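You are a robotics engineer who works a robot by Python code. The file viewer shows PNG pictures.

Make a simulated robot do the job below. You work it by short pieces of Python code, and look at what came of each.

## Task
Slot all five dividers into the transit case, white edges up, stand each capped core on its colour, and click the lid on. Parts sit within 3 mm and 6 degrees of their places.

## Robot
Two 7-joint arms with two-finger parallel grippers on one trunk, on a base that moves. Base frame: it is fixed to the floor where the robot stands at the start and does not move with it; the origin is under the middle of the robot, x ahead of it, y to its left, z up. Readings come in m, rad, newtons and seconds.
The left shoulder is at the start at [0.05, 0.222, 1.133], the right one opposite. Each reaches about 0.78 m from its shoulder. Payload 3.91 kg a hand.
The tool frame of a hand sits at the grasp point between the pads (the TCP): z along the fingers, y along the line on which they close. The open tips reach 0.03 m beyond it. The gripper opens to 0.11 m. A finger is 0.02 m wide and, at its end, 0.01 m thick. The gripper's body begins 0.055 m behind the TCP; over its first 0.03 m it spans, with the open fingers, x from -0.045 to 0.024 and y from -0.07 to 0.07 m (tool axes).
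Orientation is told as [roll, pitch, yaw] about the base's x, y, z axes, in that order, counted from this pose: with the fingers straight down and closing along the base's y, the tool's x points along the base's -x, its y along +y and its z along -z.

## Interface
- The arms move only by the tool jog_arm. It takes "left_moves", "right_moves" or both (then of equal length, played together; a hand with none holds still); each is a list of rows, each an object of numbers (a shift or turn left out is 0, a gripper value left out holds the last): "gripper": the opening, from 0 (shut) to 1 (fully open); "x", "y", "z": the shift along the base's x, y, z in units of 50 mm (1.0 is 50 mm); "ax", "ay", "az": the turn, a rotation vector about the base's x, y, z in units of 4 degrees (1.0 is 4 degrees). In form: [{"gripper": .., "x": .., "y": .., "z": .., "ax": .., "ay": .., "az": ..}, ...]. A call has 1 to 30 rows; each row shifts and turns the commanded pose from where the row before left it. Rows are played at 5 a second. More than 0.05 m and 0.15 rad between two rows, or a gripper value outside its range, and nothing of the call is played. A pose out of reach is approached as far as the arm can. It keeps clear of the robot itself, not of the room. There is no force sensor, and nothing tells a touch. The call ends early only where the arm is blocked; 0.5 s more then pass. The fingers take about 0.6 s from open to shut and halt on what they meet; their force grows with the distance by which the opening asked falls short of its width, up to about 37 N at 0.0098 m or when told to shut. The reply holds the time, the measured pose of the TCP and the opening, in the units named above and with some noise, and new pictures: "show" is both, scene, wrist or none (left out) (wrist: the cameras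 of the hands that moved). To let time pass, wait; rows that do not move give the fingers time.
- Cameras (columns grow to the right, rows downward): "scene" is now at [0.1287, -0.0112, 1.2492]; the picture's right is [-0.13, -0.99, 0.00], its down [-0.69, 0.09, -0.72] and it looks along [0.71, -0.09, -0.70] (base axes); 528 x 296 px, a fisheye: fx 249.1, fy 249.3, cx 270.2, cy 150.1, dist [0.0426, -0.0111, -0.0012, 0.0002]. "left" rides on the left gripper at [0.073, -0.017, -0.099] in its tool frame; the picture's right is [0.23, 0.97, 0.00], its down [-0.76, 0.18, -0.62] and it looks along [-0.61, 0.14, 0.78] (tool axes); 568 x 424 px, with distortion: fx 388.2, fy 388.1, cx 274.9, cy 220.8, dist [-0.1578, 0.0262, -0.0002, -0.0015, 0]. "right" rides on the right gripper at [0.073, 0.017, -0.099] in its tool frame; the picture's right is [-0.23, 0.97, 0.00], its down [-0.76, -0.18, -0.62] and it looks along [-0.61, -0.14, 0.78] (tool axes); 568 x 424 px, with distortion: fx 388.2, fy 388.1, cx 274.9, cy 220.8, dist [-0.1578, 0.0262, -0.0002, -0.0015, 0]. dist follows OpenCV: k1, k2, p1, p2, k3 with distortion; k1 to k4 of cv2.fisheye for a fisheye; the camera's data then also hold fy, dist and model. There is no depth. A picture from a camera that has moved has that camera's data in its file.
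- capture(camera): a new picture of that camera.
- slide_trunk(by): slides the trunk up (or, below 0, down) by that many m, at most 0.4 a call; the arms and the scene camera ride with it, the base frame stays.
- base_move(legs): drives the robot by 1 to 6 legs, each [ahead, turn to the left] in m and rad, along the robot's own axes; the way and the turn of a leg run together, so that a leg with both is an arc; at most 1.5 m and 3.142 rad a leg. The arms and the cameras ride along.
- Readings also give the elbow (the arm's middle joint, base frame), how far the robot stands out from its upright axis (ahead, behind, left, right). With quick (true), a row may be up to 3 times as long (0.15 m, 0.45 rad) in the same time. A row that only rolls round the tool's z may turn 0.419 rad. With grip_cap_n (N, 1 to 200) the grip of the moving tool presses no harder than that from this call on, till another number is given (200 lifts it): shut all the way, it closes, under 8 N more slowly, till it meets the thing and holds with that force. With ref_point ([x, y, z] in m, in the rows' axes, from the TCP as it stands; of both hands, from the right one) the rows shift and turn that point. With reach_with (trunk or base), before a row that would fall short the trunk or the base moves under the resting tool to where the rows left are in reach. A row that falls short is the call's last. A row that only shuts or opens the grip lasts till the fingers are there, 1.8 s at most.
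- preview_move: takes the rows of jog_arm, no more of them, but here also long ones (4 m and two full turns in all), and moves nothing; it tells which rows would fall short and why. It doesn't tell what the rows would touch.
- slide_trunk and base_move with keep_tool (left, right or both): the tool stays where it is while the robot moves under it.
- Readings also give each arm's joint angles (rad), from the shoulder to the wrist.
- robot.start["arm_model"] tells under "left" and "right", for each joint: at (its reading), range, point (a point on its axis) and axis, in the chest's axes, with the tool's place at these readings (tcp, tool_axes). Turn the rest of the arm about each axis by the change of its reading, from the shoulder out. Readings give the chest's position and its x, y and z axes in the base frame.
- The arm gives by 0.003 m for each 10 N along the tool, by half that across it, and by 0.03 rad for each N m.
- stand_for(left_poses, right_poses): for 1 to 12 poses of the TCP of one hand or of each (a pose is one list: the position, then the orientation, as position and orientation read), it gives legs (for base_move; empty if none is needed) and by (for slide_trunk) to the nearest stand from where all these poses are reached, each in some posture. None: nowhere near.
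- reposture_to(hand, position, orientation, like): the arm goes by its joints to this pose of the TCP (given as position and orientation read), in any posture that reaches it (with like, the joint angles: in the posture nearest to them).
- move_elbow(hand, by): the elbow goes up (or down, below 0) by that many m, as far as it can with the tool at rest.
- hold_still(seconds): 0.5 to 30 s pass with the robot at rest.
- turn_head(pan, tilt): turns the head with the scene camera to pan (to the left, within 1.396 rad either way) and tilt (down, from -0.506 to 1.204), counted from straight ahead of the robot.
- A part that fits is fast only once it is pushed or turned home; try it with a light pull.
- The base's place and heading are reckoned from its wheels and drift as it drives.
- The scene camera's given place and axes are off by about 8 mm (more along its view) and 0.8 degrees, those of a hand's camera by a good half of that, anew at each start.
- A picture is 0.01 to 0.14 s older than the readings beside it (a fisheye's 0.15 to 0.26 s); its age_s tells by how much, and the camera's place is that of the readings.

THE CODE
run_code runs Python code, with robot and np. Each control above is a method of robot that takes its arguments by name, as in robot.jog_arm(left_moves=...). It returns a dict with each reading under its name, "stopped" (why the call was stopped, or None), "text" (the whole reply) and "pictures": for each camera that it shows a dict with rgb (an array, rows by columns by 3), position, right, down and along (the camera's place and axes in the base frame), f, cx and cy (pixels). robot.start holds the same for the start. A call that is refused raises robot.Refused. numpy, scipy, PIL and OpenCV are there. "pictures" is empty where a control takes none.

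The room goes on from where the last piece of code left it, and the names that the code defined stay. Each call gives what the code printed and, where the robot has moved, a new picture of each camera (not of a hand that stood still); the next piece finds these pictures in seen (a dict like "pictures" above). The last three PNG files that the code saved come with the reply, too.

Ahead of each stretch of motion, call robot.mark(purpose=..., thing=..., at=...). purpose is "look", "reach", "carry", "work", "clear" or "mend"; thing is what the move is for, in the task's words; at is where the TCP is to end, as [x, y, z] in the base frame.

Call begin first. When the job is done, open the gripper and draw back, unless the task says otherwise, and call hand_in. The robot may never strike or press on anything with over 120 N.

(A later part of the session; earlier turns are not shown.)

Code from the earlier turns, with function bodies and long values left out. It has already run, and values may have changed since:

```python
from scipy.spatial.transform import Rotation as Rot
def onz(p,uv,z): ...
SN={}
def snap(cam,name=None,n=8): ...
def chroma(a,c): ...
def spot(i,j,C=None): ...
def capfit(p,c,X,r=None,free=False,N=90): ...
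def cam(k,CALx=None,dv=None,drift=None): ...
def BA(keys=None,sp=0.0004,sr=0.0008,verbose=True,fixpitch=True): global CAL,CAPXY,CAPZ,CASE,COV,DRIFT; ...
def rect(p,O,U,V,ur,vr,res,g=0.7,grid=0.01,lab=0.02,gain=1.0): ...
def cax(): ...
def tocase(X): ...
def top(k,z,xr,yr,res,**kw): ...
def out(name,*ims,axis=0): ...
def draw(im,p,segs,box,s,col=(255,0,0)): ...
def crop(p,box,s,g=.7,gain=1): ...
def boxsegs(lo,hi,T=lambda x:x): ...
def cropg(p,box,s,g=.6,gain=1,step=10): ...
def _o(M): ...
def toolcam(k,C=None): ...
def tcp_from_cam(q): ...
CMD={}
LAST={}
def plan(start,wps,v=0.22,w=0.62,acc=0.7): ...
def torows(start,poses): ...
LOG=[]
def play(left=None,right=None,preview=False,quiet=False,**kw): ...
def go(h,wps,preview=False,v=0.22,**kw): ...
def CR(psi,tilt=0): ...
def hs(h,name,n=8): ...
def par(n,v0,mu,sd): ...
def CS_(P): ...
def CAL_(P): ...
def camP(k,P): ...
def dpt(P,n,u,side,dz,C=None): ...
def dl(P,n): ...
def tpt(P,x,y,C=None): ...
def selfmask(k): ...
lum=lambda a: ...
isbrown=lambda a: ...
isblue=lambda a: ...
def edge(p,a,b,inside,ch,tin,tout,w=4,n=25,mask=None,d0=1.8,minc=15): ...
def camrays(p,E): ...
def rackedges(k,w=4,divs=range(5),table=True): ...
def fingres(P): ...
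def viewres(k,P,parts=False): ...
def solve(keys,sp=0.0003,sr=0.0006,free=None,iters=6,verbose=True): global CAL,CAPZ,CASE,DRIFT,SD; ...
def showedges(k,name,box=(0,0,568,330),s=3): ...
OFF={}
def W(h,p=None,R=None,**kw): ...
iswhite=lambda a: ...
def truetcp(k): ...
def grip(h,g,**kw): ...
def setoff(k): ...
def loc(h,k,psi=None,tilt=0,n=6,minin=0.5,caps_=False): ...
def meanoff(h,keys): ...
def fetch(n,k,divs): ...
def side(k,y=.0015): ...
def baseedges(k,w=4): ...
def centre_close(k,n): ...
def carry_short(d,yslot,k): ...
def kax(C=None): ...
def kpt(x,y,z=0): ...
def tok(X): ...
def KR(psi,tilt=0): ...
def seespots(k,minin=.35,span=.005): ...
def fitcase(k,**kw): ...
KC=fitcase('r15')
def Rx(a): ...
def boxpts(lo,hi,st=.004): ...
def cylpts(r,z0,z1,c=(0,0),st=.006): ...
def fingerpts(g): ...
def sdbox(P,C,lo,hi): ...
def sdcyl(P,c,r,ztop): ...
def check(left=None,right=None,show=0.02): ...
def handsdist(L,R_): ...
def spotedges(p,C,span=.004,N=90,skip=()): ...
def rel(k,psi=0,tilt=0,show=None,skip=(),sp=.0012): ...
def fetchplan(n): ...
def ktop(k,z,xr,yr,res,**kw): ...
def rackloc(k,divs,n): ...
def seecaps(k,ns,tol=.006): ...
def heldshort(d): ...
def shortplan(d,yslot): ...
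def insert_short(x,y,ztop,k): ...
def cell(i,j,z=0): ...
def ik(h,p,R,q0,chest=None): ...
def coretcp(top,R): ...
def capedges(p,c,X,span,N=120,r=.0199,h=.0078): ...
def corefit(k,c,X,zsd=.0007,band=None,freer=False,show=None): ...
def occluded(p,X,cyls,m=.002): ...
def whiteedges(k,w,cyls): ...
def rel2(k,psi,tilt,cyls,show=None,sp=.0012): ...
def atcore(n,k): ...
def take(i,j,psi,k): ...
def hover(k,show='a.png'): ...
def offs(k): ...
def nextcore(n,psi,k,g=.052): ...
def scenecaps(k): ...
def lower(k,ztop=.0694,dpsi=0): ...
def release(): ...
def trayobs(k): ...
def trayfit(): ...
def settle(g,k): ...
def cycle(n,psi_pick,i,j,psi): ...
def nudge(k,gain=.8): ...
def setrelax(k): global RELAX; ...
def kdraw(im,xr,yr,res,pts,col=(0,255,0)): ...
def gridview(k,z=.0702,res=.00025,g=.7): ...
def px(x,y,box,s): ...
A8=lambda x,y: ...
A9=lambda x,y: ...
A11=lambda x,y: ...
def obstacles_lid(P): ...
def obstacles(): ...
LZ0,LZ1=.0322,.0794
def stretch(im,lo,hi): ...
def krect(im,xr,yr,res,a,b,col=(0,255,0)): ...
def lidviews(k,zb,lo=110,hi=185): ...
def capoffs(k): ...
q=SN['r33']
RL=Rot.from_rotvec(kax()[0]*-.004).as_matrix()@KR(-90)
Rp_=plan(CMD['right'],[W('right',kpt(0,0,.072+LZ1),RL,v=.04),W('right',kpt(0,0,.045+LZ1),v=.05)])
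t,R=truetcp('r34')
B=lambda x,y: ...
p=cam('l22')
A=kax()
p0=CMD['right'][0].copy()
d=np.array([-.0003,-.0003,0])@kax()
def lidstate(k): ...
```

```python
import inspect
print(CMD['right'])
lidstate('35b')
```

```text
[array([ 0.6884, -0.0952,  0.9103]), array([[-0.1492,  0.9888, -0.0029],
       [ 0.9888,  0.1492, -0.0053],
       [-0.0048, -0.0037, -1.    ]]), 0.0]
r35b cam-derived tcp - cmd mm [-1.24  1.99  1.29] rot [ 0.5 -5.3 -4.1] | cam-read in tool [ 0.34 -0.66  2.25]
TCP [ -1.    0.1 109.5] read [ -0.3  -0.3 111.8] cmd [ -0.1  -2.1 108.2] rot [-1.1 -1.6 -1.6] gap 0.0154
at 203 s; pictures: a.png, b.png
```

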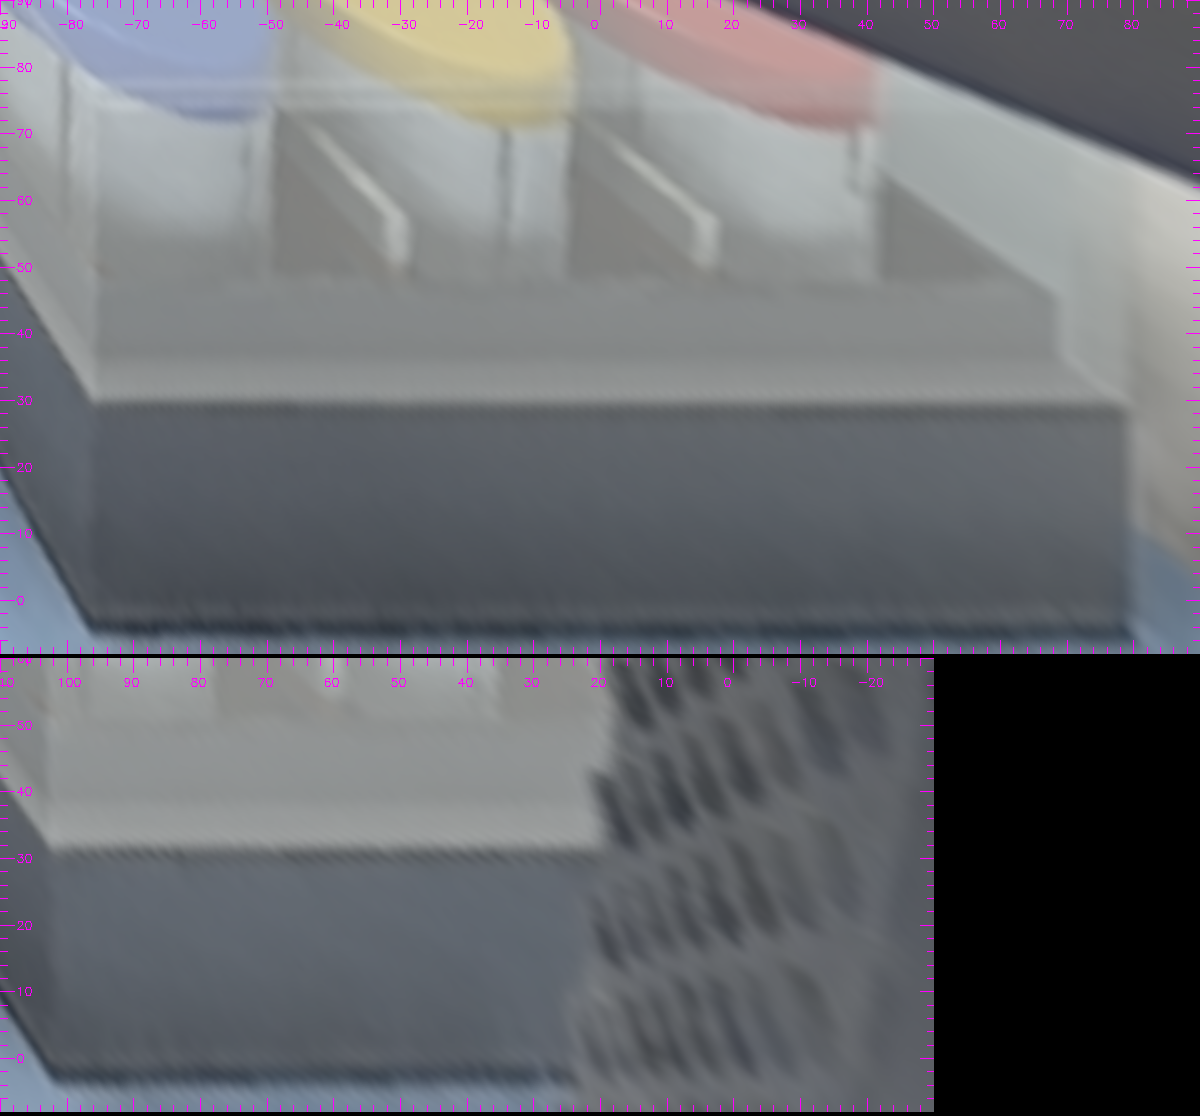

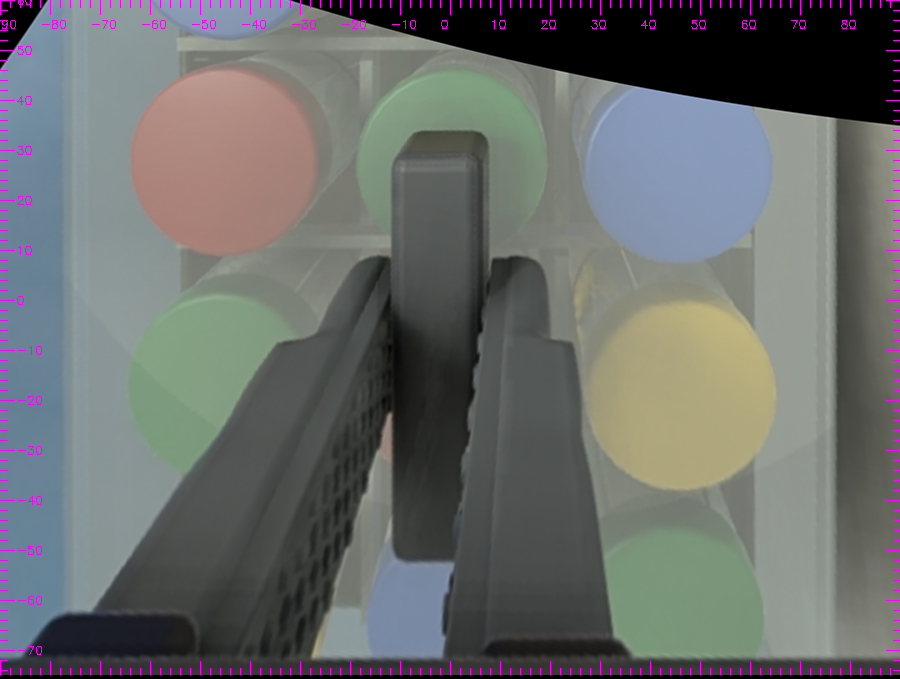

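```python
P35=CMD['right'][0].copy()
robot.mark(purpose='work',thing='lid',at=[float(x) for x in P35+np.array([0,0,-.002])])
o=go('right',[dict(p=P35+np.array([0,0,-.009]),v=.02)])
lidstate('36')
```

```text
right t 203.6 rows 3 case xyz mm [ -5.5   1.5 110.8] err mm [-0.9  1.7 11.5] rot err mrad [ 0.6 -5.7 -4.9] gap 0.0154 q [ 1.52  0.07 -1.6   1.03 -1.6   1.52 -0.64]
r36 cam-derived tcp - cmd mm [0.76 2.26 9.03] rot [ 1.2 -6.  -3.7] | cam-read in tool [0.36 1.77 2.52]
TCP [  1.    0.  108.3] read [ -0.8  -0.3 110.8] cmd [-0.1 -2.1 99.2] rot [-0.5 -2.4 -1.2] gap 0.0154
at 204 s; pictures: scene, a.png, b.png
```

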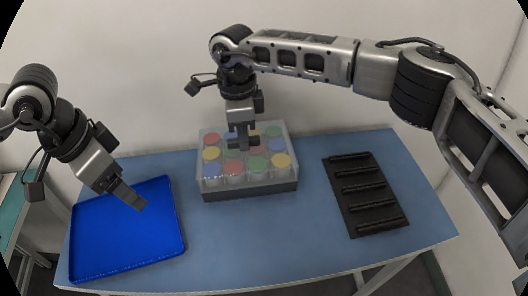

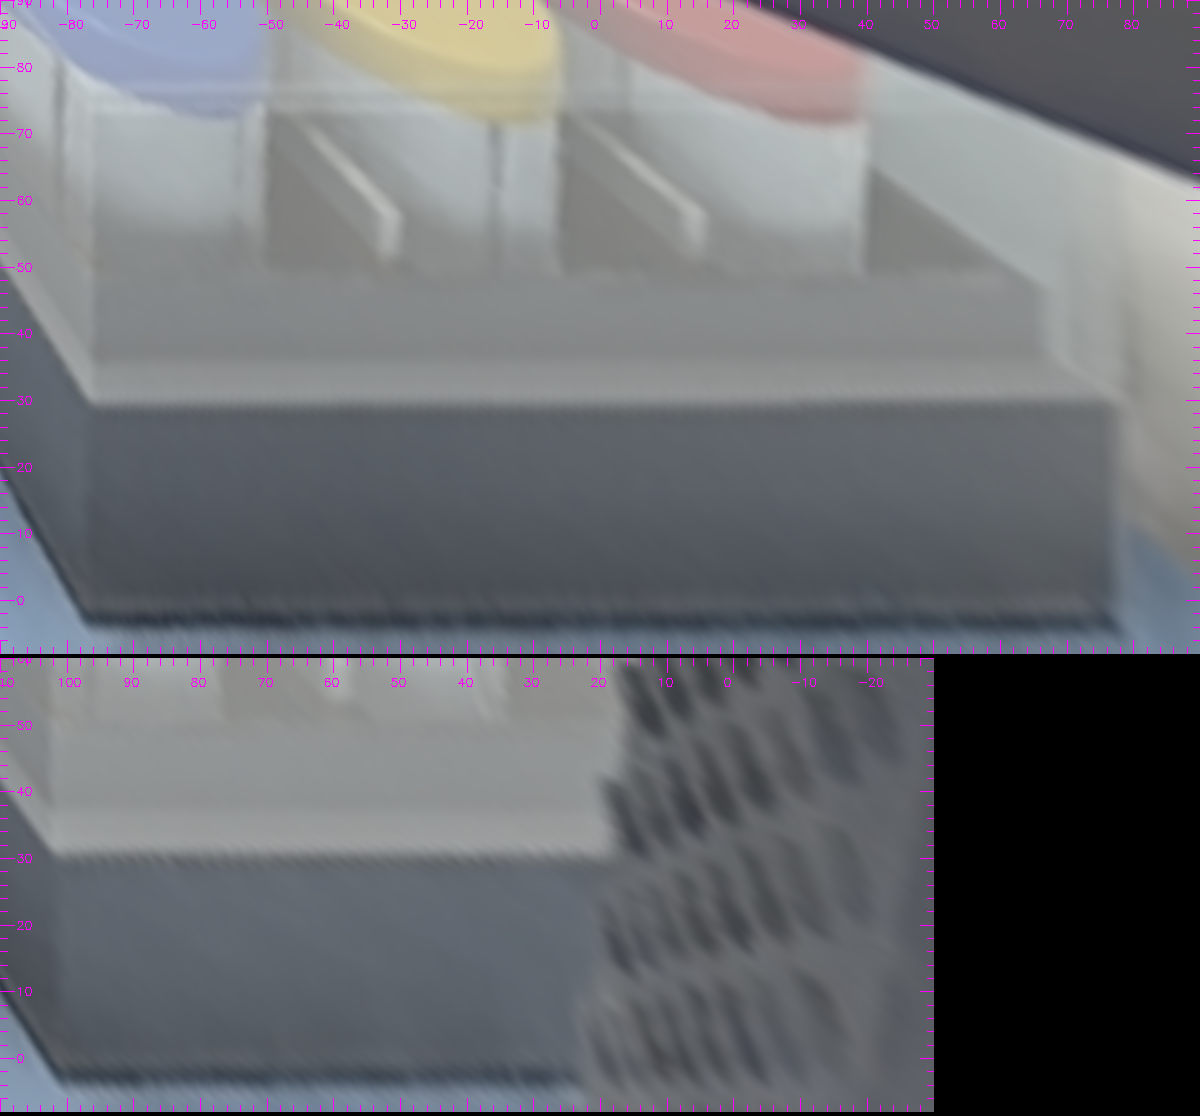

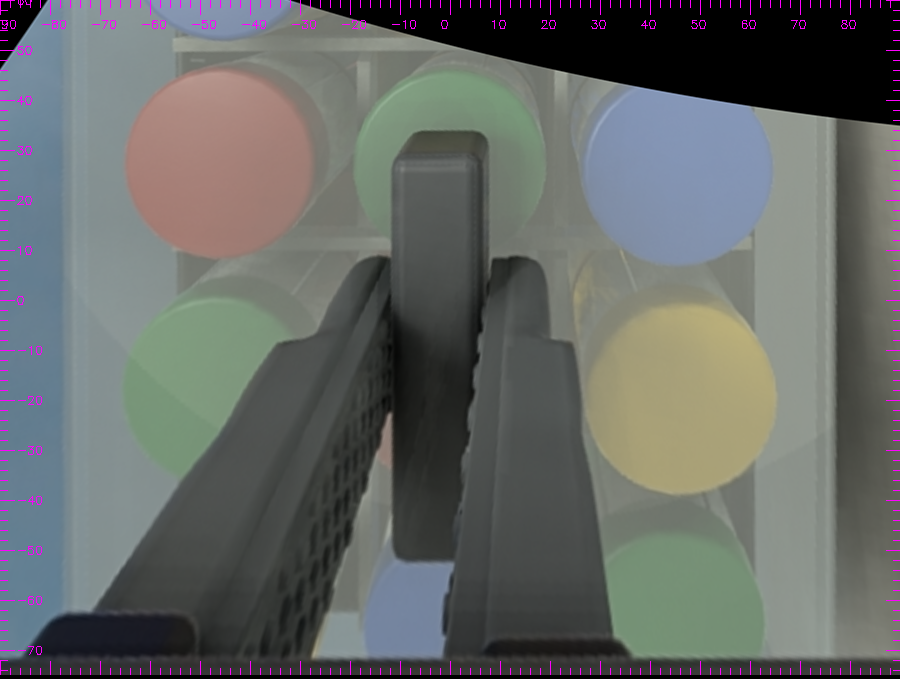

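```python
A=kax()
p0=cam('l35b'); p1=dict(cam('l36'))
print(type(p0), [k for k in p0])
for k in ('position','right','down','along'):
    p1[k]=p0[k]
out('a.png',rect(p0,kpt(0,.1012,0),A[0],A[2],(-.085,.085),(.042,.018),.00014,g=.7,grid=.001,lab=.005),rect(p1,kpt(0,.1012,0),A[0],A[2],(-.085,.085),(.042,.018),.00014,g=.7,grid=.001,lab=.005),
 rect(p0,kpt(-.0772,0,0),A[1],A[2],(.11,.01),(.042,.018),.0001,g=.7,grid=.001,lab=.005),rect(p1,kpt(-.0772,0,0),A[1],A[2],(.11,.01),(.042,.018),.0001,g=.7,grid=.001,lab=.005))
import cv2
from PIL import Image
a=np.clip(SN['l35b']['rgb'],0,255).astype(np.float32); b=np.clip(SN['l36']['rgb'],0,255).astype(np.float32)
d=np.clip(128+(b-a)*6,0,255)
Image.fromarray(np.vstack([cv2.resize(b,None,fx=1.8,fy=1.8,interpolation=cv2.INTER_CUBIC),cv2.resize(d,None,fx=1.8,fy=1.8,interpolation=cv2.INTER_CUBIC)]).clip(0,255).astype(np.uint8)).save('b.png')
```

```text
<class 'dict'> ['position', 'right', 'down', 'along', 'f', 'cx', 'cy', 'fy', 'dist', 'model', 'age_s', 'rgb', 'img', 'cam', 'sd', 'noise', 'gap']
at 204 s; pictures: a.png, b.png
```

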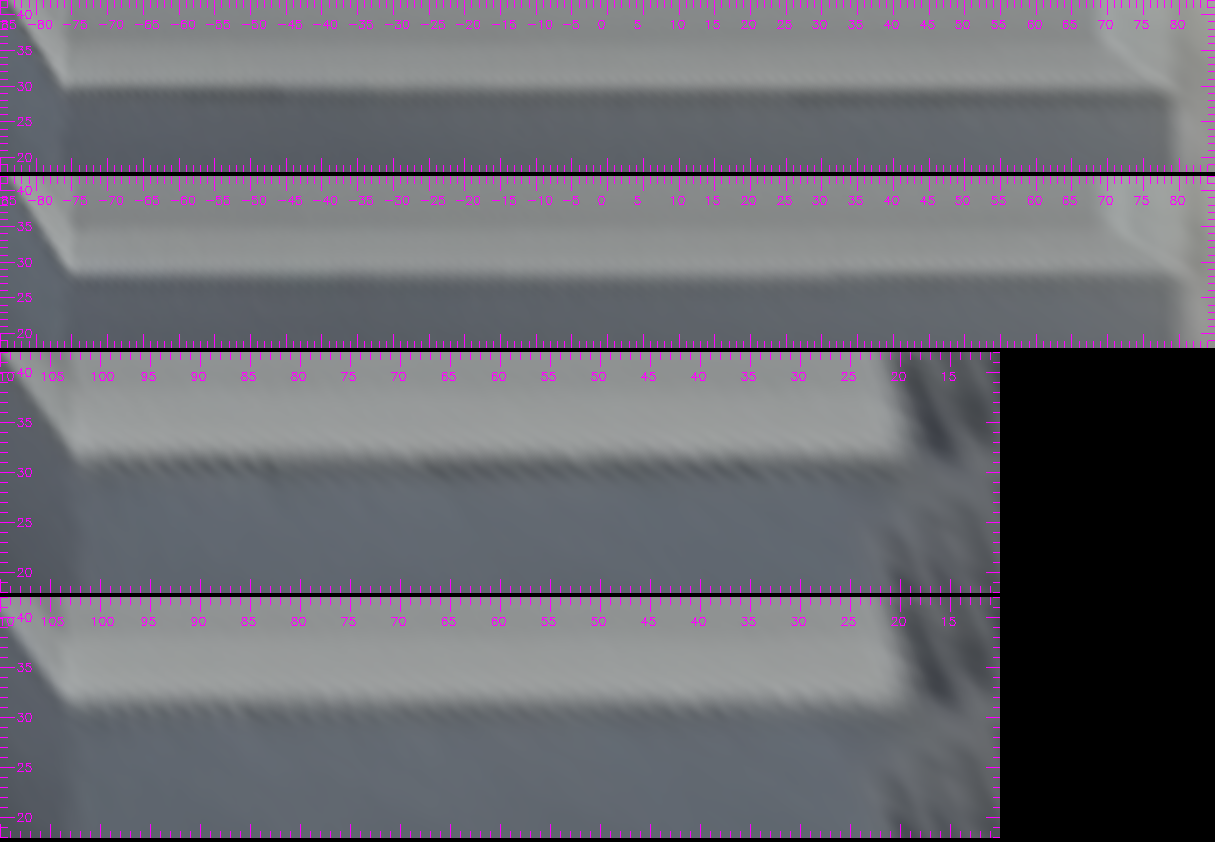

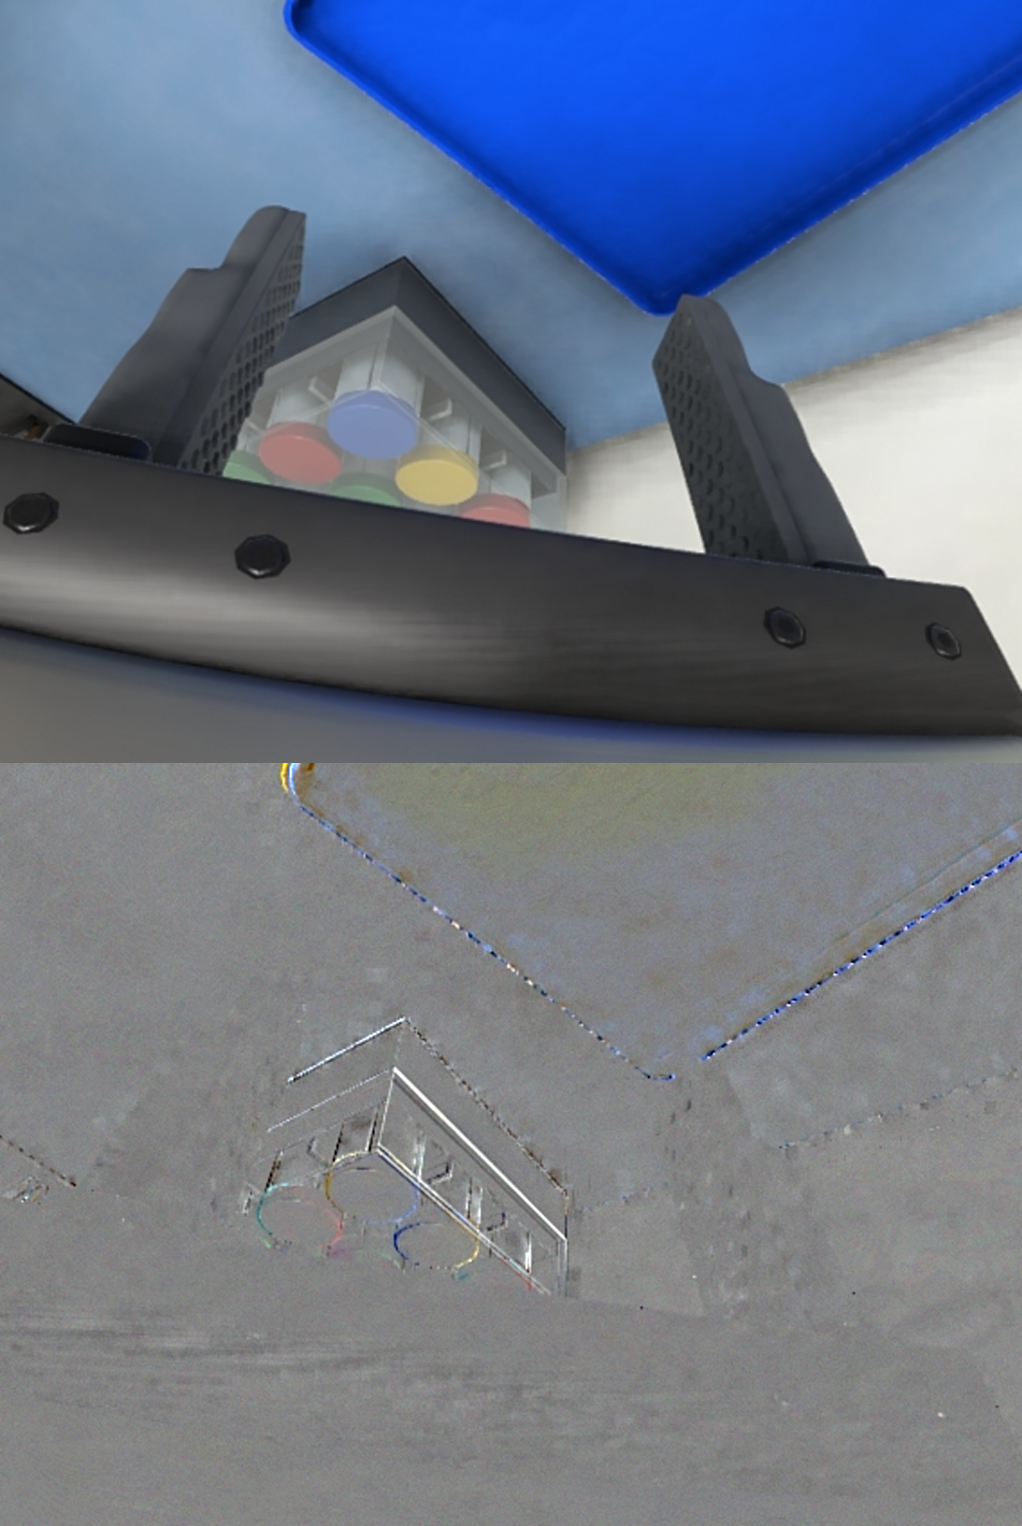

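```python
P36=CMD['right'][0].copy()
tgt=P36+np.array([0,0,.0145])
robot.mark(purpose='work',thing='lid',at=[float(x) for x in tgt])
o=go('right',[dict(p=tgt,v=.025)])
lidstate('37')
p0=cam('l35b'); 
def same(n):
    q=dict(cam(n))
    for k in ('position','right','down','along'): q[k]=p0[k]
    return q
A=kax()
out('a.png',*[rect(same(n),kpt(0,.1012,0),A[0],A[2],(-.085,.085),(.042,-.01),.00016,g=.7,grid=.001,lab=.005) for n in ('l36','l37')],*[rect(same(n),kpt(-.0772,0,0),A[1],A[2],(.11,.01),(.042,-.01),.00018,g=.7,grid=.001,lab=.005) for n in ('l36','l37')])
```

```text
right t 204.8 rows 4 case xyz mm [ -6.4   2.  114.5] err mm [-1.9  2.1  0.7] rot err mrad [-1.2 -6.9 -3.9] gap 0.0154 q [ 1.53  0.08 -1.6   1.05 -1.6   1.53 -0.63]
r37 cam-derived tcp - cmd mm [-0.17  2.76 -0.77] rot [-1.6 -9.  -1.4] | cam-read in tool [0.45 1.85 1.52]
TCP [  0.2   0.7 113. ] read [ -1.7   0.2 114.5] cmd [ -0.1  -2.1 113.7] rot [-3.7 -5.   1.1] gap 0.0154
at 205 s; pictures: scene, right, b.png, a.png
```

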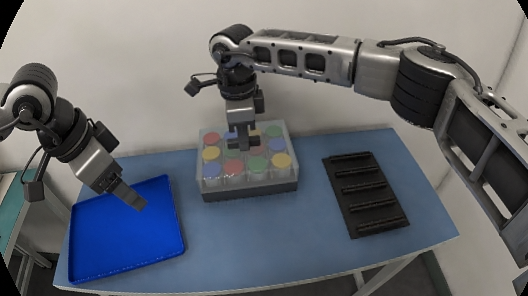

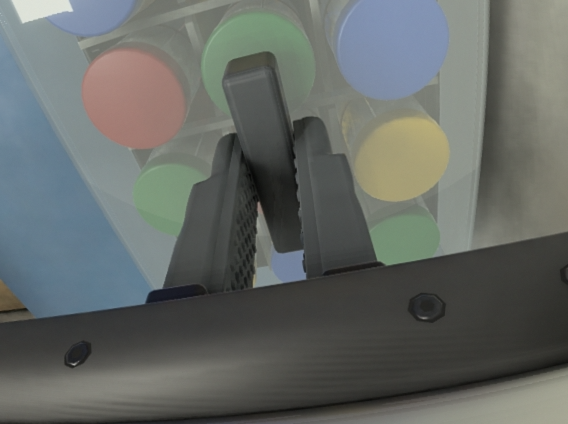

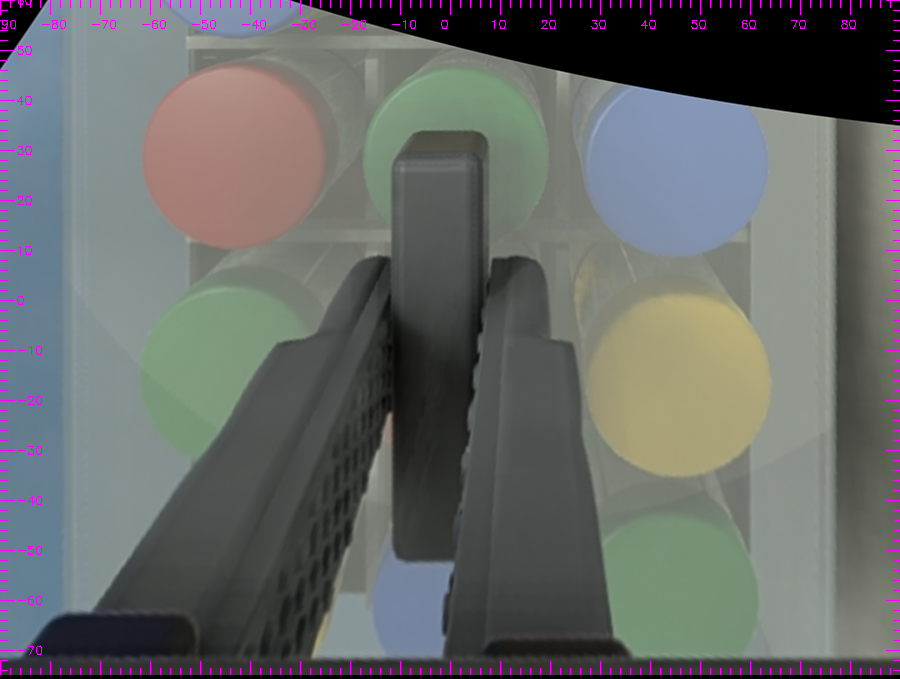

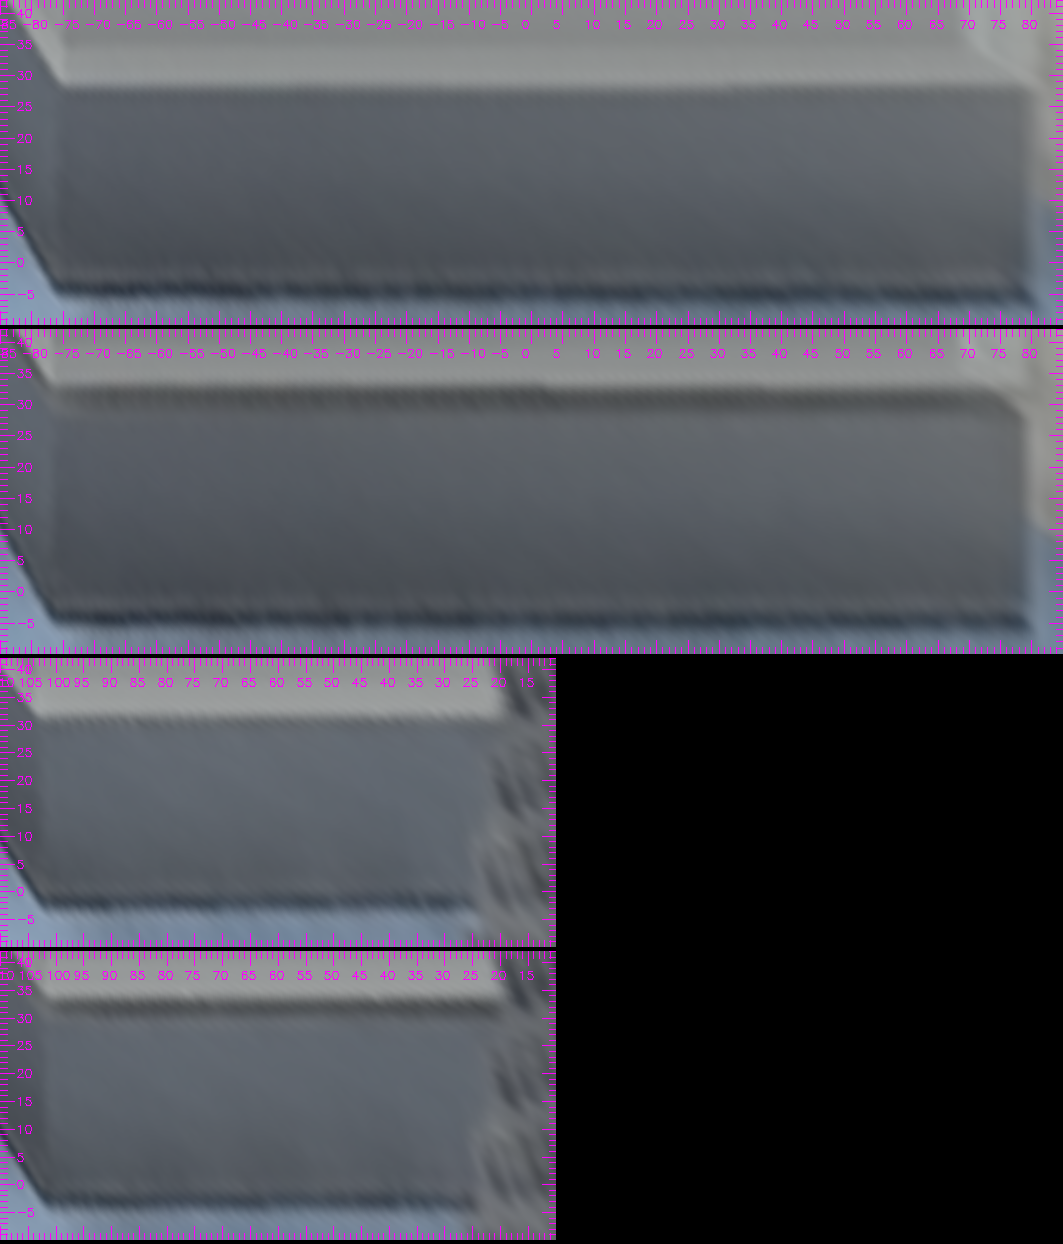

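```python
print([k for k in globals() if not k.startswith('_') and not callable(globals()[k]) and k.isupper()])
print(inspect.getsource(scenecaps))
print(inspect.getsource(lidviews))
for o in LOG[-8:]:
    print(o['time_s'],np.round(tok(o['right_position'])[0]*1e3,1))
print(o['text'])
```

```text
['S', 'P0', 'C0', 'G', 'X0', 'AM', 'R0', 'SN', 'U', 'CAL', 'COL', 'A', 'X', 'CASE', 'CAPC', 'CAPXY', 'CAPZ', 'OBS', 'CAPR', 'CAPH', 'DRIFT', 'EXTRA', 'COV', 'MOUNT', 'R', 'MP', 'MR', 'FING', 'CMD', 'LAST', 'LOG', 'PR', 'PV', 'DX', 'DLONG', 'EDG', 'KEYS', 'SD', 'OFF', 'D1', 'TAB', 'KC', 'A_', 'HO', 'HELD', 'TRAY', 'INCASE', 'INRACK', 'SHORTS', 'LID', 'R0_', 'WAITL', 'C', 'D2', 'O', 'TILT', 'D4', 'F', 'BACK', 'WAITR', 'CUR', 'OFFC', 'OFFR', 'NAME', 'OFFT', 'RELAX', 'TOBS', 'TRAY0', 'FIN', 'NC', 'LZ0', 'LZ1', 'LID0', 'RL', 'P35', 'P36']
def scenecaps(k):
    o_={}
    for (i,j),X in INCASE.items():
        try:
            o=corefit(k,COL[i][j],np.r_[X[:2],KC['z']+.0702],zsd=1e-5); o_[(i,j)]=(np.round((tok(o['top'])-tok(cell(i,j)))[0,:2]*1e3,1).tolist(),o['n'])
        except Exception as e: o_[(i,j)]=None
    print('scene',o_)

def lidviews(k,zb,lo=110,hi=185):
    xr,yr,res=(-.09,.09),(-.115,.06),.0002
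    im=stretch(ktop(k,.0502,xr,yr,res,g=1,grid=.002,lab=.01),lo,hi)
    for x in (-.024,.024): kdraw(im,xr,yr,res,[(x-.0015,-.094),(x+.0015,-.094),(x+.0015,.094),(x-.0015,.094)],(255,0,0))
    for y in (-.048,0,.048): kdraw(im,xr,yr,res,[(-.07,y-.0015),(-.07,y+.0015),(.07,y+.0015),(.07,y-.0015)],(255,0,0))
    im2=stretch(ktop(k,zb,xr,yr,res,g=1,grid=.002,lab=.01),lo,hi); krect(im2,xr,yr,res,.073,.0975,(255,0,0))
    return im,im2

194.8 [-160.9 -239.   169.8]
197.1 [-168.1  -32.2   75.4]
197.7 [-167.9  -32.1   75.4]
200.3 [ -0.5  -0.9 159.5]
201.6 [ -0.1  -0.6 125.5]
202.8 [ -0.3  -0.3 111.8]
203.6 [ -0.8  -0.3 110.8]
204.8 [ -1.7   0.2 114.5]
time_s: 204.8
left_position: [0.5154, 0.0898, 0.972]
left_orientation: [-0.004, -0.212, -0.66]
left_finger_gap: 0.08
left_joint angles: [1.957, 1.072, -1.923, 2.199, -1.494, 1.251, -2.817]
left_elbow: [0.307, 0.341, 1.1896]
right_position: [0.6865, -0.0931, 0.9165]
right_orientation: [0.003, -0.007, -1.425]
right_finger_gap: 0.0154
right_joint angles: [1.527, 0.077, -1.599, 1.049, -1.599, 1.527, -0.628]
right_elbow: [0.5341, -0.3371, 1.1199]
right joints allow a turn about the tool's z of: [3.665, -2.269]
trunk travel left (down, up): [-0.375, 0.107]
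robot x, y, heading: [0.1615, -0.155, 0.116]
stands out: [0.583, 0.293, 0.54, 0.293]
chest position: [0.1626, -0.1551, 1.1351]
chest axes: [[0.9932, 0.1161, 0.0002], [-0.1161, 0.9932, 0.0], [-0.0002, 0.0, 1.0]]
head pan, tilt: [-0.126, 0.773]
at 205 s; pictures: none, as the robot has not moved
```

```python
tgt=CMD['right'][0]+np.array([0,0,.021])
robot.mark(purpose='mend',thing='lid',at=[float(x) for x in tgt])
o=go('right',[dict(p=tgt,v=.05)])
lidstate('38')
out('c.png',*[rect(same(n),kpt(0,.1012,0),A[0],A[2],(-.09,.09),(.075,-.01),.00018,g=.7,grid=.002,lab=.01) for n in ('l38',)],*[rect(same(n),kpt(-.0772,0,0),A[1],A[2],(.11,.01),(.075,-.01),.00018,g=.7,grid=.002,lab=.01) for n in ('l38',)])
```

```text
right t 205.7 rows 3 case xyz mm [ -6.5   1.6 136.1] err mm [-2.   1.7  1.3] rot err mrad [-1.5 -5.  -3.9] gap 0.0154 q [ 1.56  0.08 -1.58  1.06 -1.58  1.56 -0.62]
r38 cam-derived tcp - cmd mm [-2.17  2.25  0.87] rot [-2.  -6.5 -4.7] | cam-read in tool [ 0.61 -0.04  0.47]
TCP [ -1.9   0.5 135.6] read [ -1.8  -0.2 136.1] cmd [ -0.1  -2.1 134.7] rot [-3.7 -2.4 -2.3] gap 0.0154
at 206 s; pictures: scene, right, a.png, b.png, c.png
```

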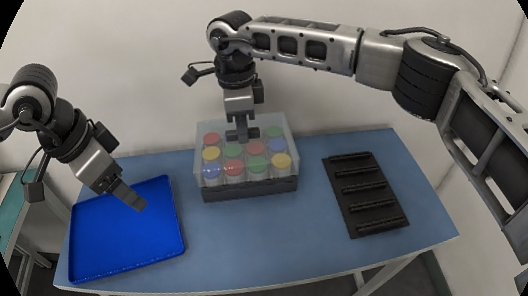

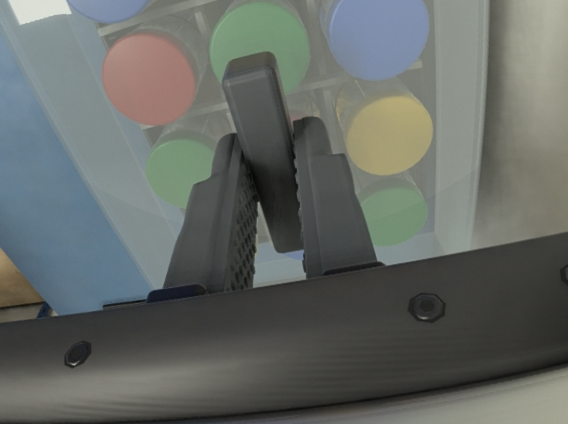

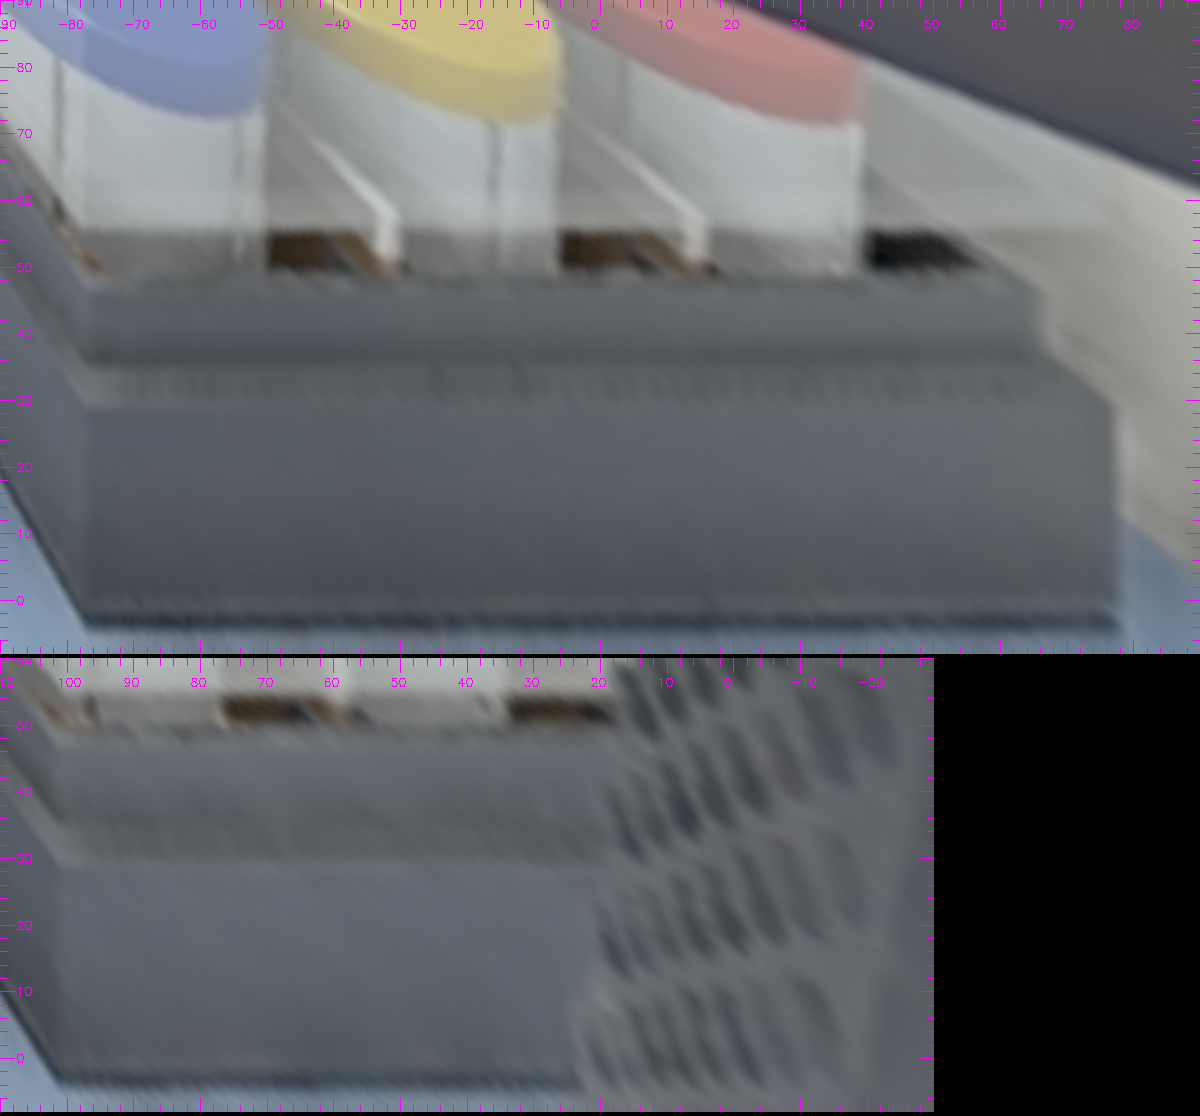

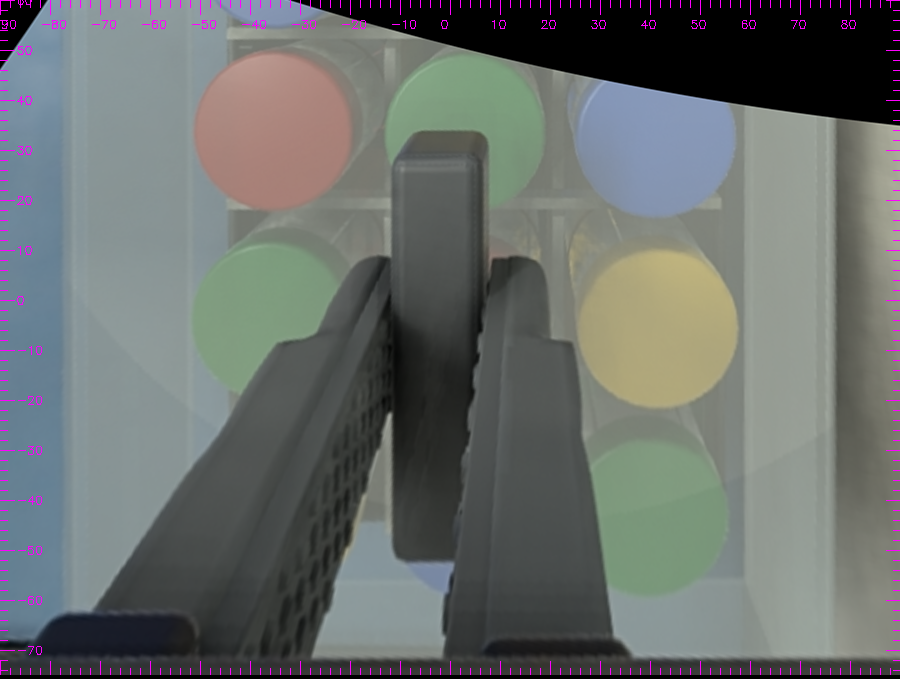

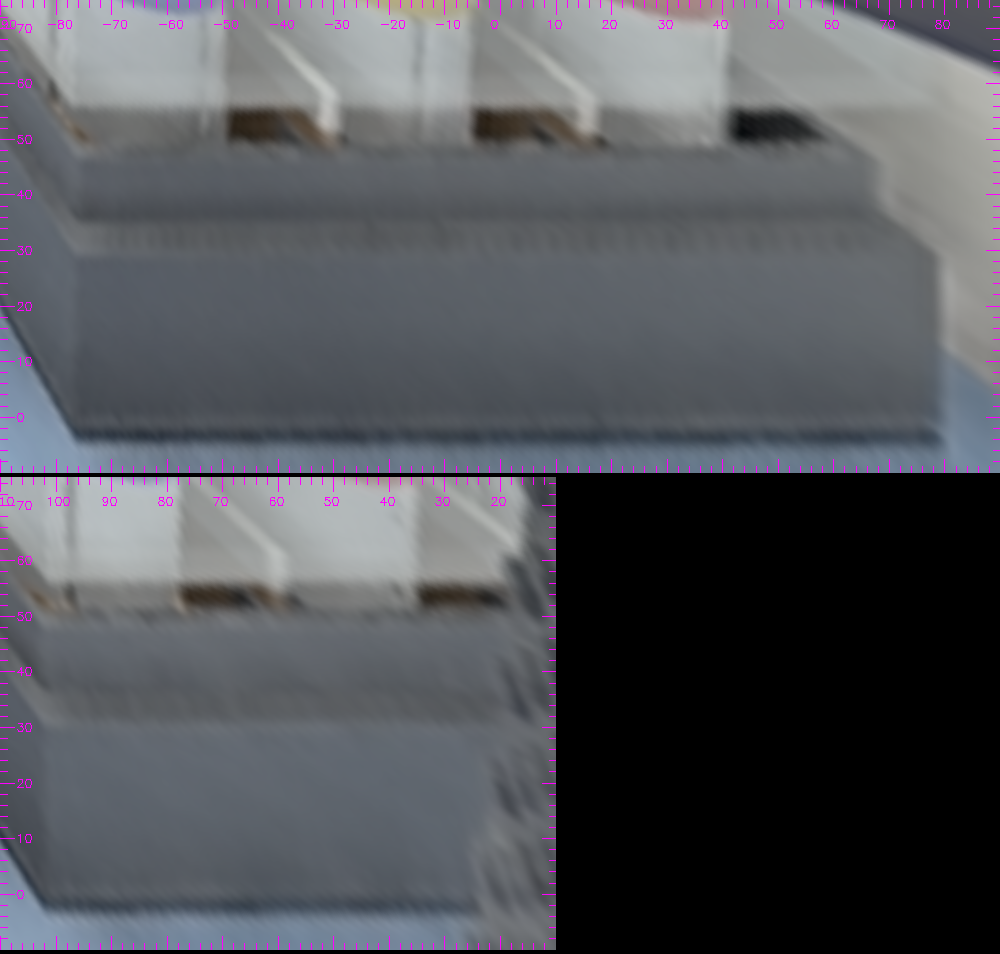

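```python
from scipy import ndimage as ndi
def prof(n,o,u,v,ur,vr,res=.0001,ch=None):
    im=np.asarray(rect(same(n),o,u,v,ur,vr,res,g=1.0)).astype(float)
    return im.mean(1).mean(1) if ch is None else im[...,ch].mean(1)
print([ (n, np.round(cam(n)['position'],4)) for n in ('l35b','l36','l37','l38')])
print([k for k in SN if k.startswith('l3') or k.startswith('r3')])
def reg(a,b,box):
    x0,y0,x1,y1=box
    A_=SN[a]['img'].astype(np.float32).mean(2) if SN[a]['img'].ndim==3 else SN[a]['img']
    B_=SN[b]['img'].astype(np.float32).mean(2)
    A_=cv2.GaussianBlur(A_,(0,0),1.);B_=cv2.GaussianBlur(B_,(0,0),1.)
    gy,gx=np.gradient((A_+B_)/2); d=(B_-A_)
    s=np.s_[y0:y1,x0:x1]
    M=np.c_[gx[s].ravel(),gy[s].ravel(),np.ones(gx[s].size)]
    return np.round(-np.linalg.lstsq(M,d[s].ravel(),rcond=None)[0][:2],2)
for n in ('l36','l37','l38'):
    print(n,'tray corner',reg('l35b',n,(320,120,375,162)),'tray corner2',reg('l35b',n,(150,0,200,45)),'tray edge',reg('l35b',n,(420,60,560,150)),'case corner',reg('l35b',n,(200,135,250,160)),'finger',reg('l35b',n,(100,110,170,170)))
```

```text
[('l35b', array([0.4324, 0.1352, 1.0551])), ('l36', array([0.432 , 0.1339, 1.0543])), ('l37', array([0.4323, 0.1342, 1.0543])), ('l38', array([0.4325, 0.1343, 1.0538]))]
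['r3', 'l3', 'r31', 'r32', 'r33', 'r34', 'r35', 'l35', 'r35b', 'l35b', 'r36', 'l36', 'r37', 'l37', 'r38', 'l38']
l36 tray corner [0.13 0.1 ] tray corner2 [0.64 0.67] tray edge [-0.44  0.61] case corner [0.36 0.33] finger [-0.03  0.  ]
l37 tray corner [0.22 0.2 ] tray corner2 [0.16 0.29] tray edge [-0.15  0.16] case corner [-0.11 -0.18] finger [-0.02 -0.03]
l38 tray corner [-0.47  0.54] tray corner2 [-0.03  0.89] tray edge [0.26 0.8 ] case corner [-0.14  0.55] finger [-0.02 -0.  ]
at 206 s; pictures: none, as the robot has not moved
```

```python
pc=tok(CMD['right'][0])[0]
def kz(z,dx=0.,dy=0.): return kpt(pc[0]+dx,pc[1]+dy,z)
robot.mark(purpose='work',thing='lid',at=[float(x) for x in kpt(0,0,.109)])
rows=plan(CMD['right'],[dict(p=kz(.114),v=.045,r=.002),dict(p=kz(.092),v=.03)])
o=play(right=rows+[rows[-1]]*2)
lidstate('39')
out('c.png',*[rect(same(n),kpt(0,.1012,0),A[0],A[2],(-.085,.085),(.042,-.01),.00016,g=.7,grid=.001,lab=.005) for n in ('l36','l39')],*[rect(same(n),kpt(-.0772,0,0),A[1],A[2],(.11,.01),(.042,-.01),.00018,g=.7,grid=.001,lab=.005) for n in ('l36','l39')])
```

```text
right t 207.6 rows 9 case xyz mm [ -5.1   0.9 109.9] err mm [-0.5  1.2 17.9] rot err mrad [ 0.2 -9.8 -3.9] gap 0.0154 q [ 1.52  0.07 -1.6   1.03 -1.61  1.52 -0.64]
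r39 cam-derived tcp - cmd mm [-0.6   3.25 17.16] rot [ 1.1 -8.9 -4.2] | cam-read in tool [2.08 0.25 0.71]
TCP [ -0.2   1.2 109.2] read [ -0.4  -0.9 109.9] cmd [-0.1 -2.1 92. ] rot [-1.  -5.3 -1.7] gap 0.0154
at 208 s; pictures: scene, right, a.png, b.png, c.png
```

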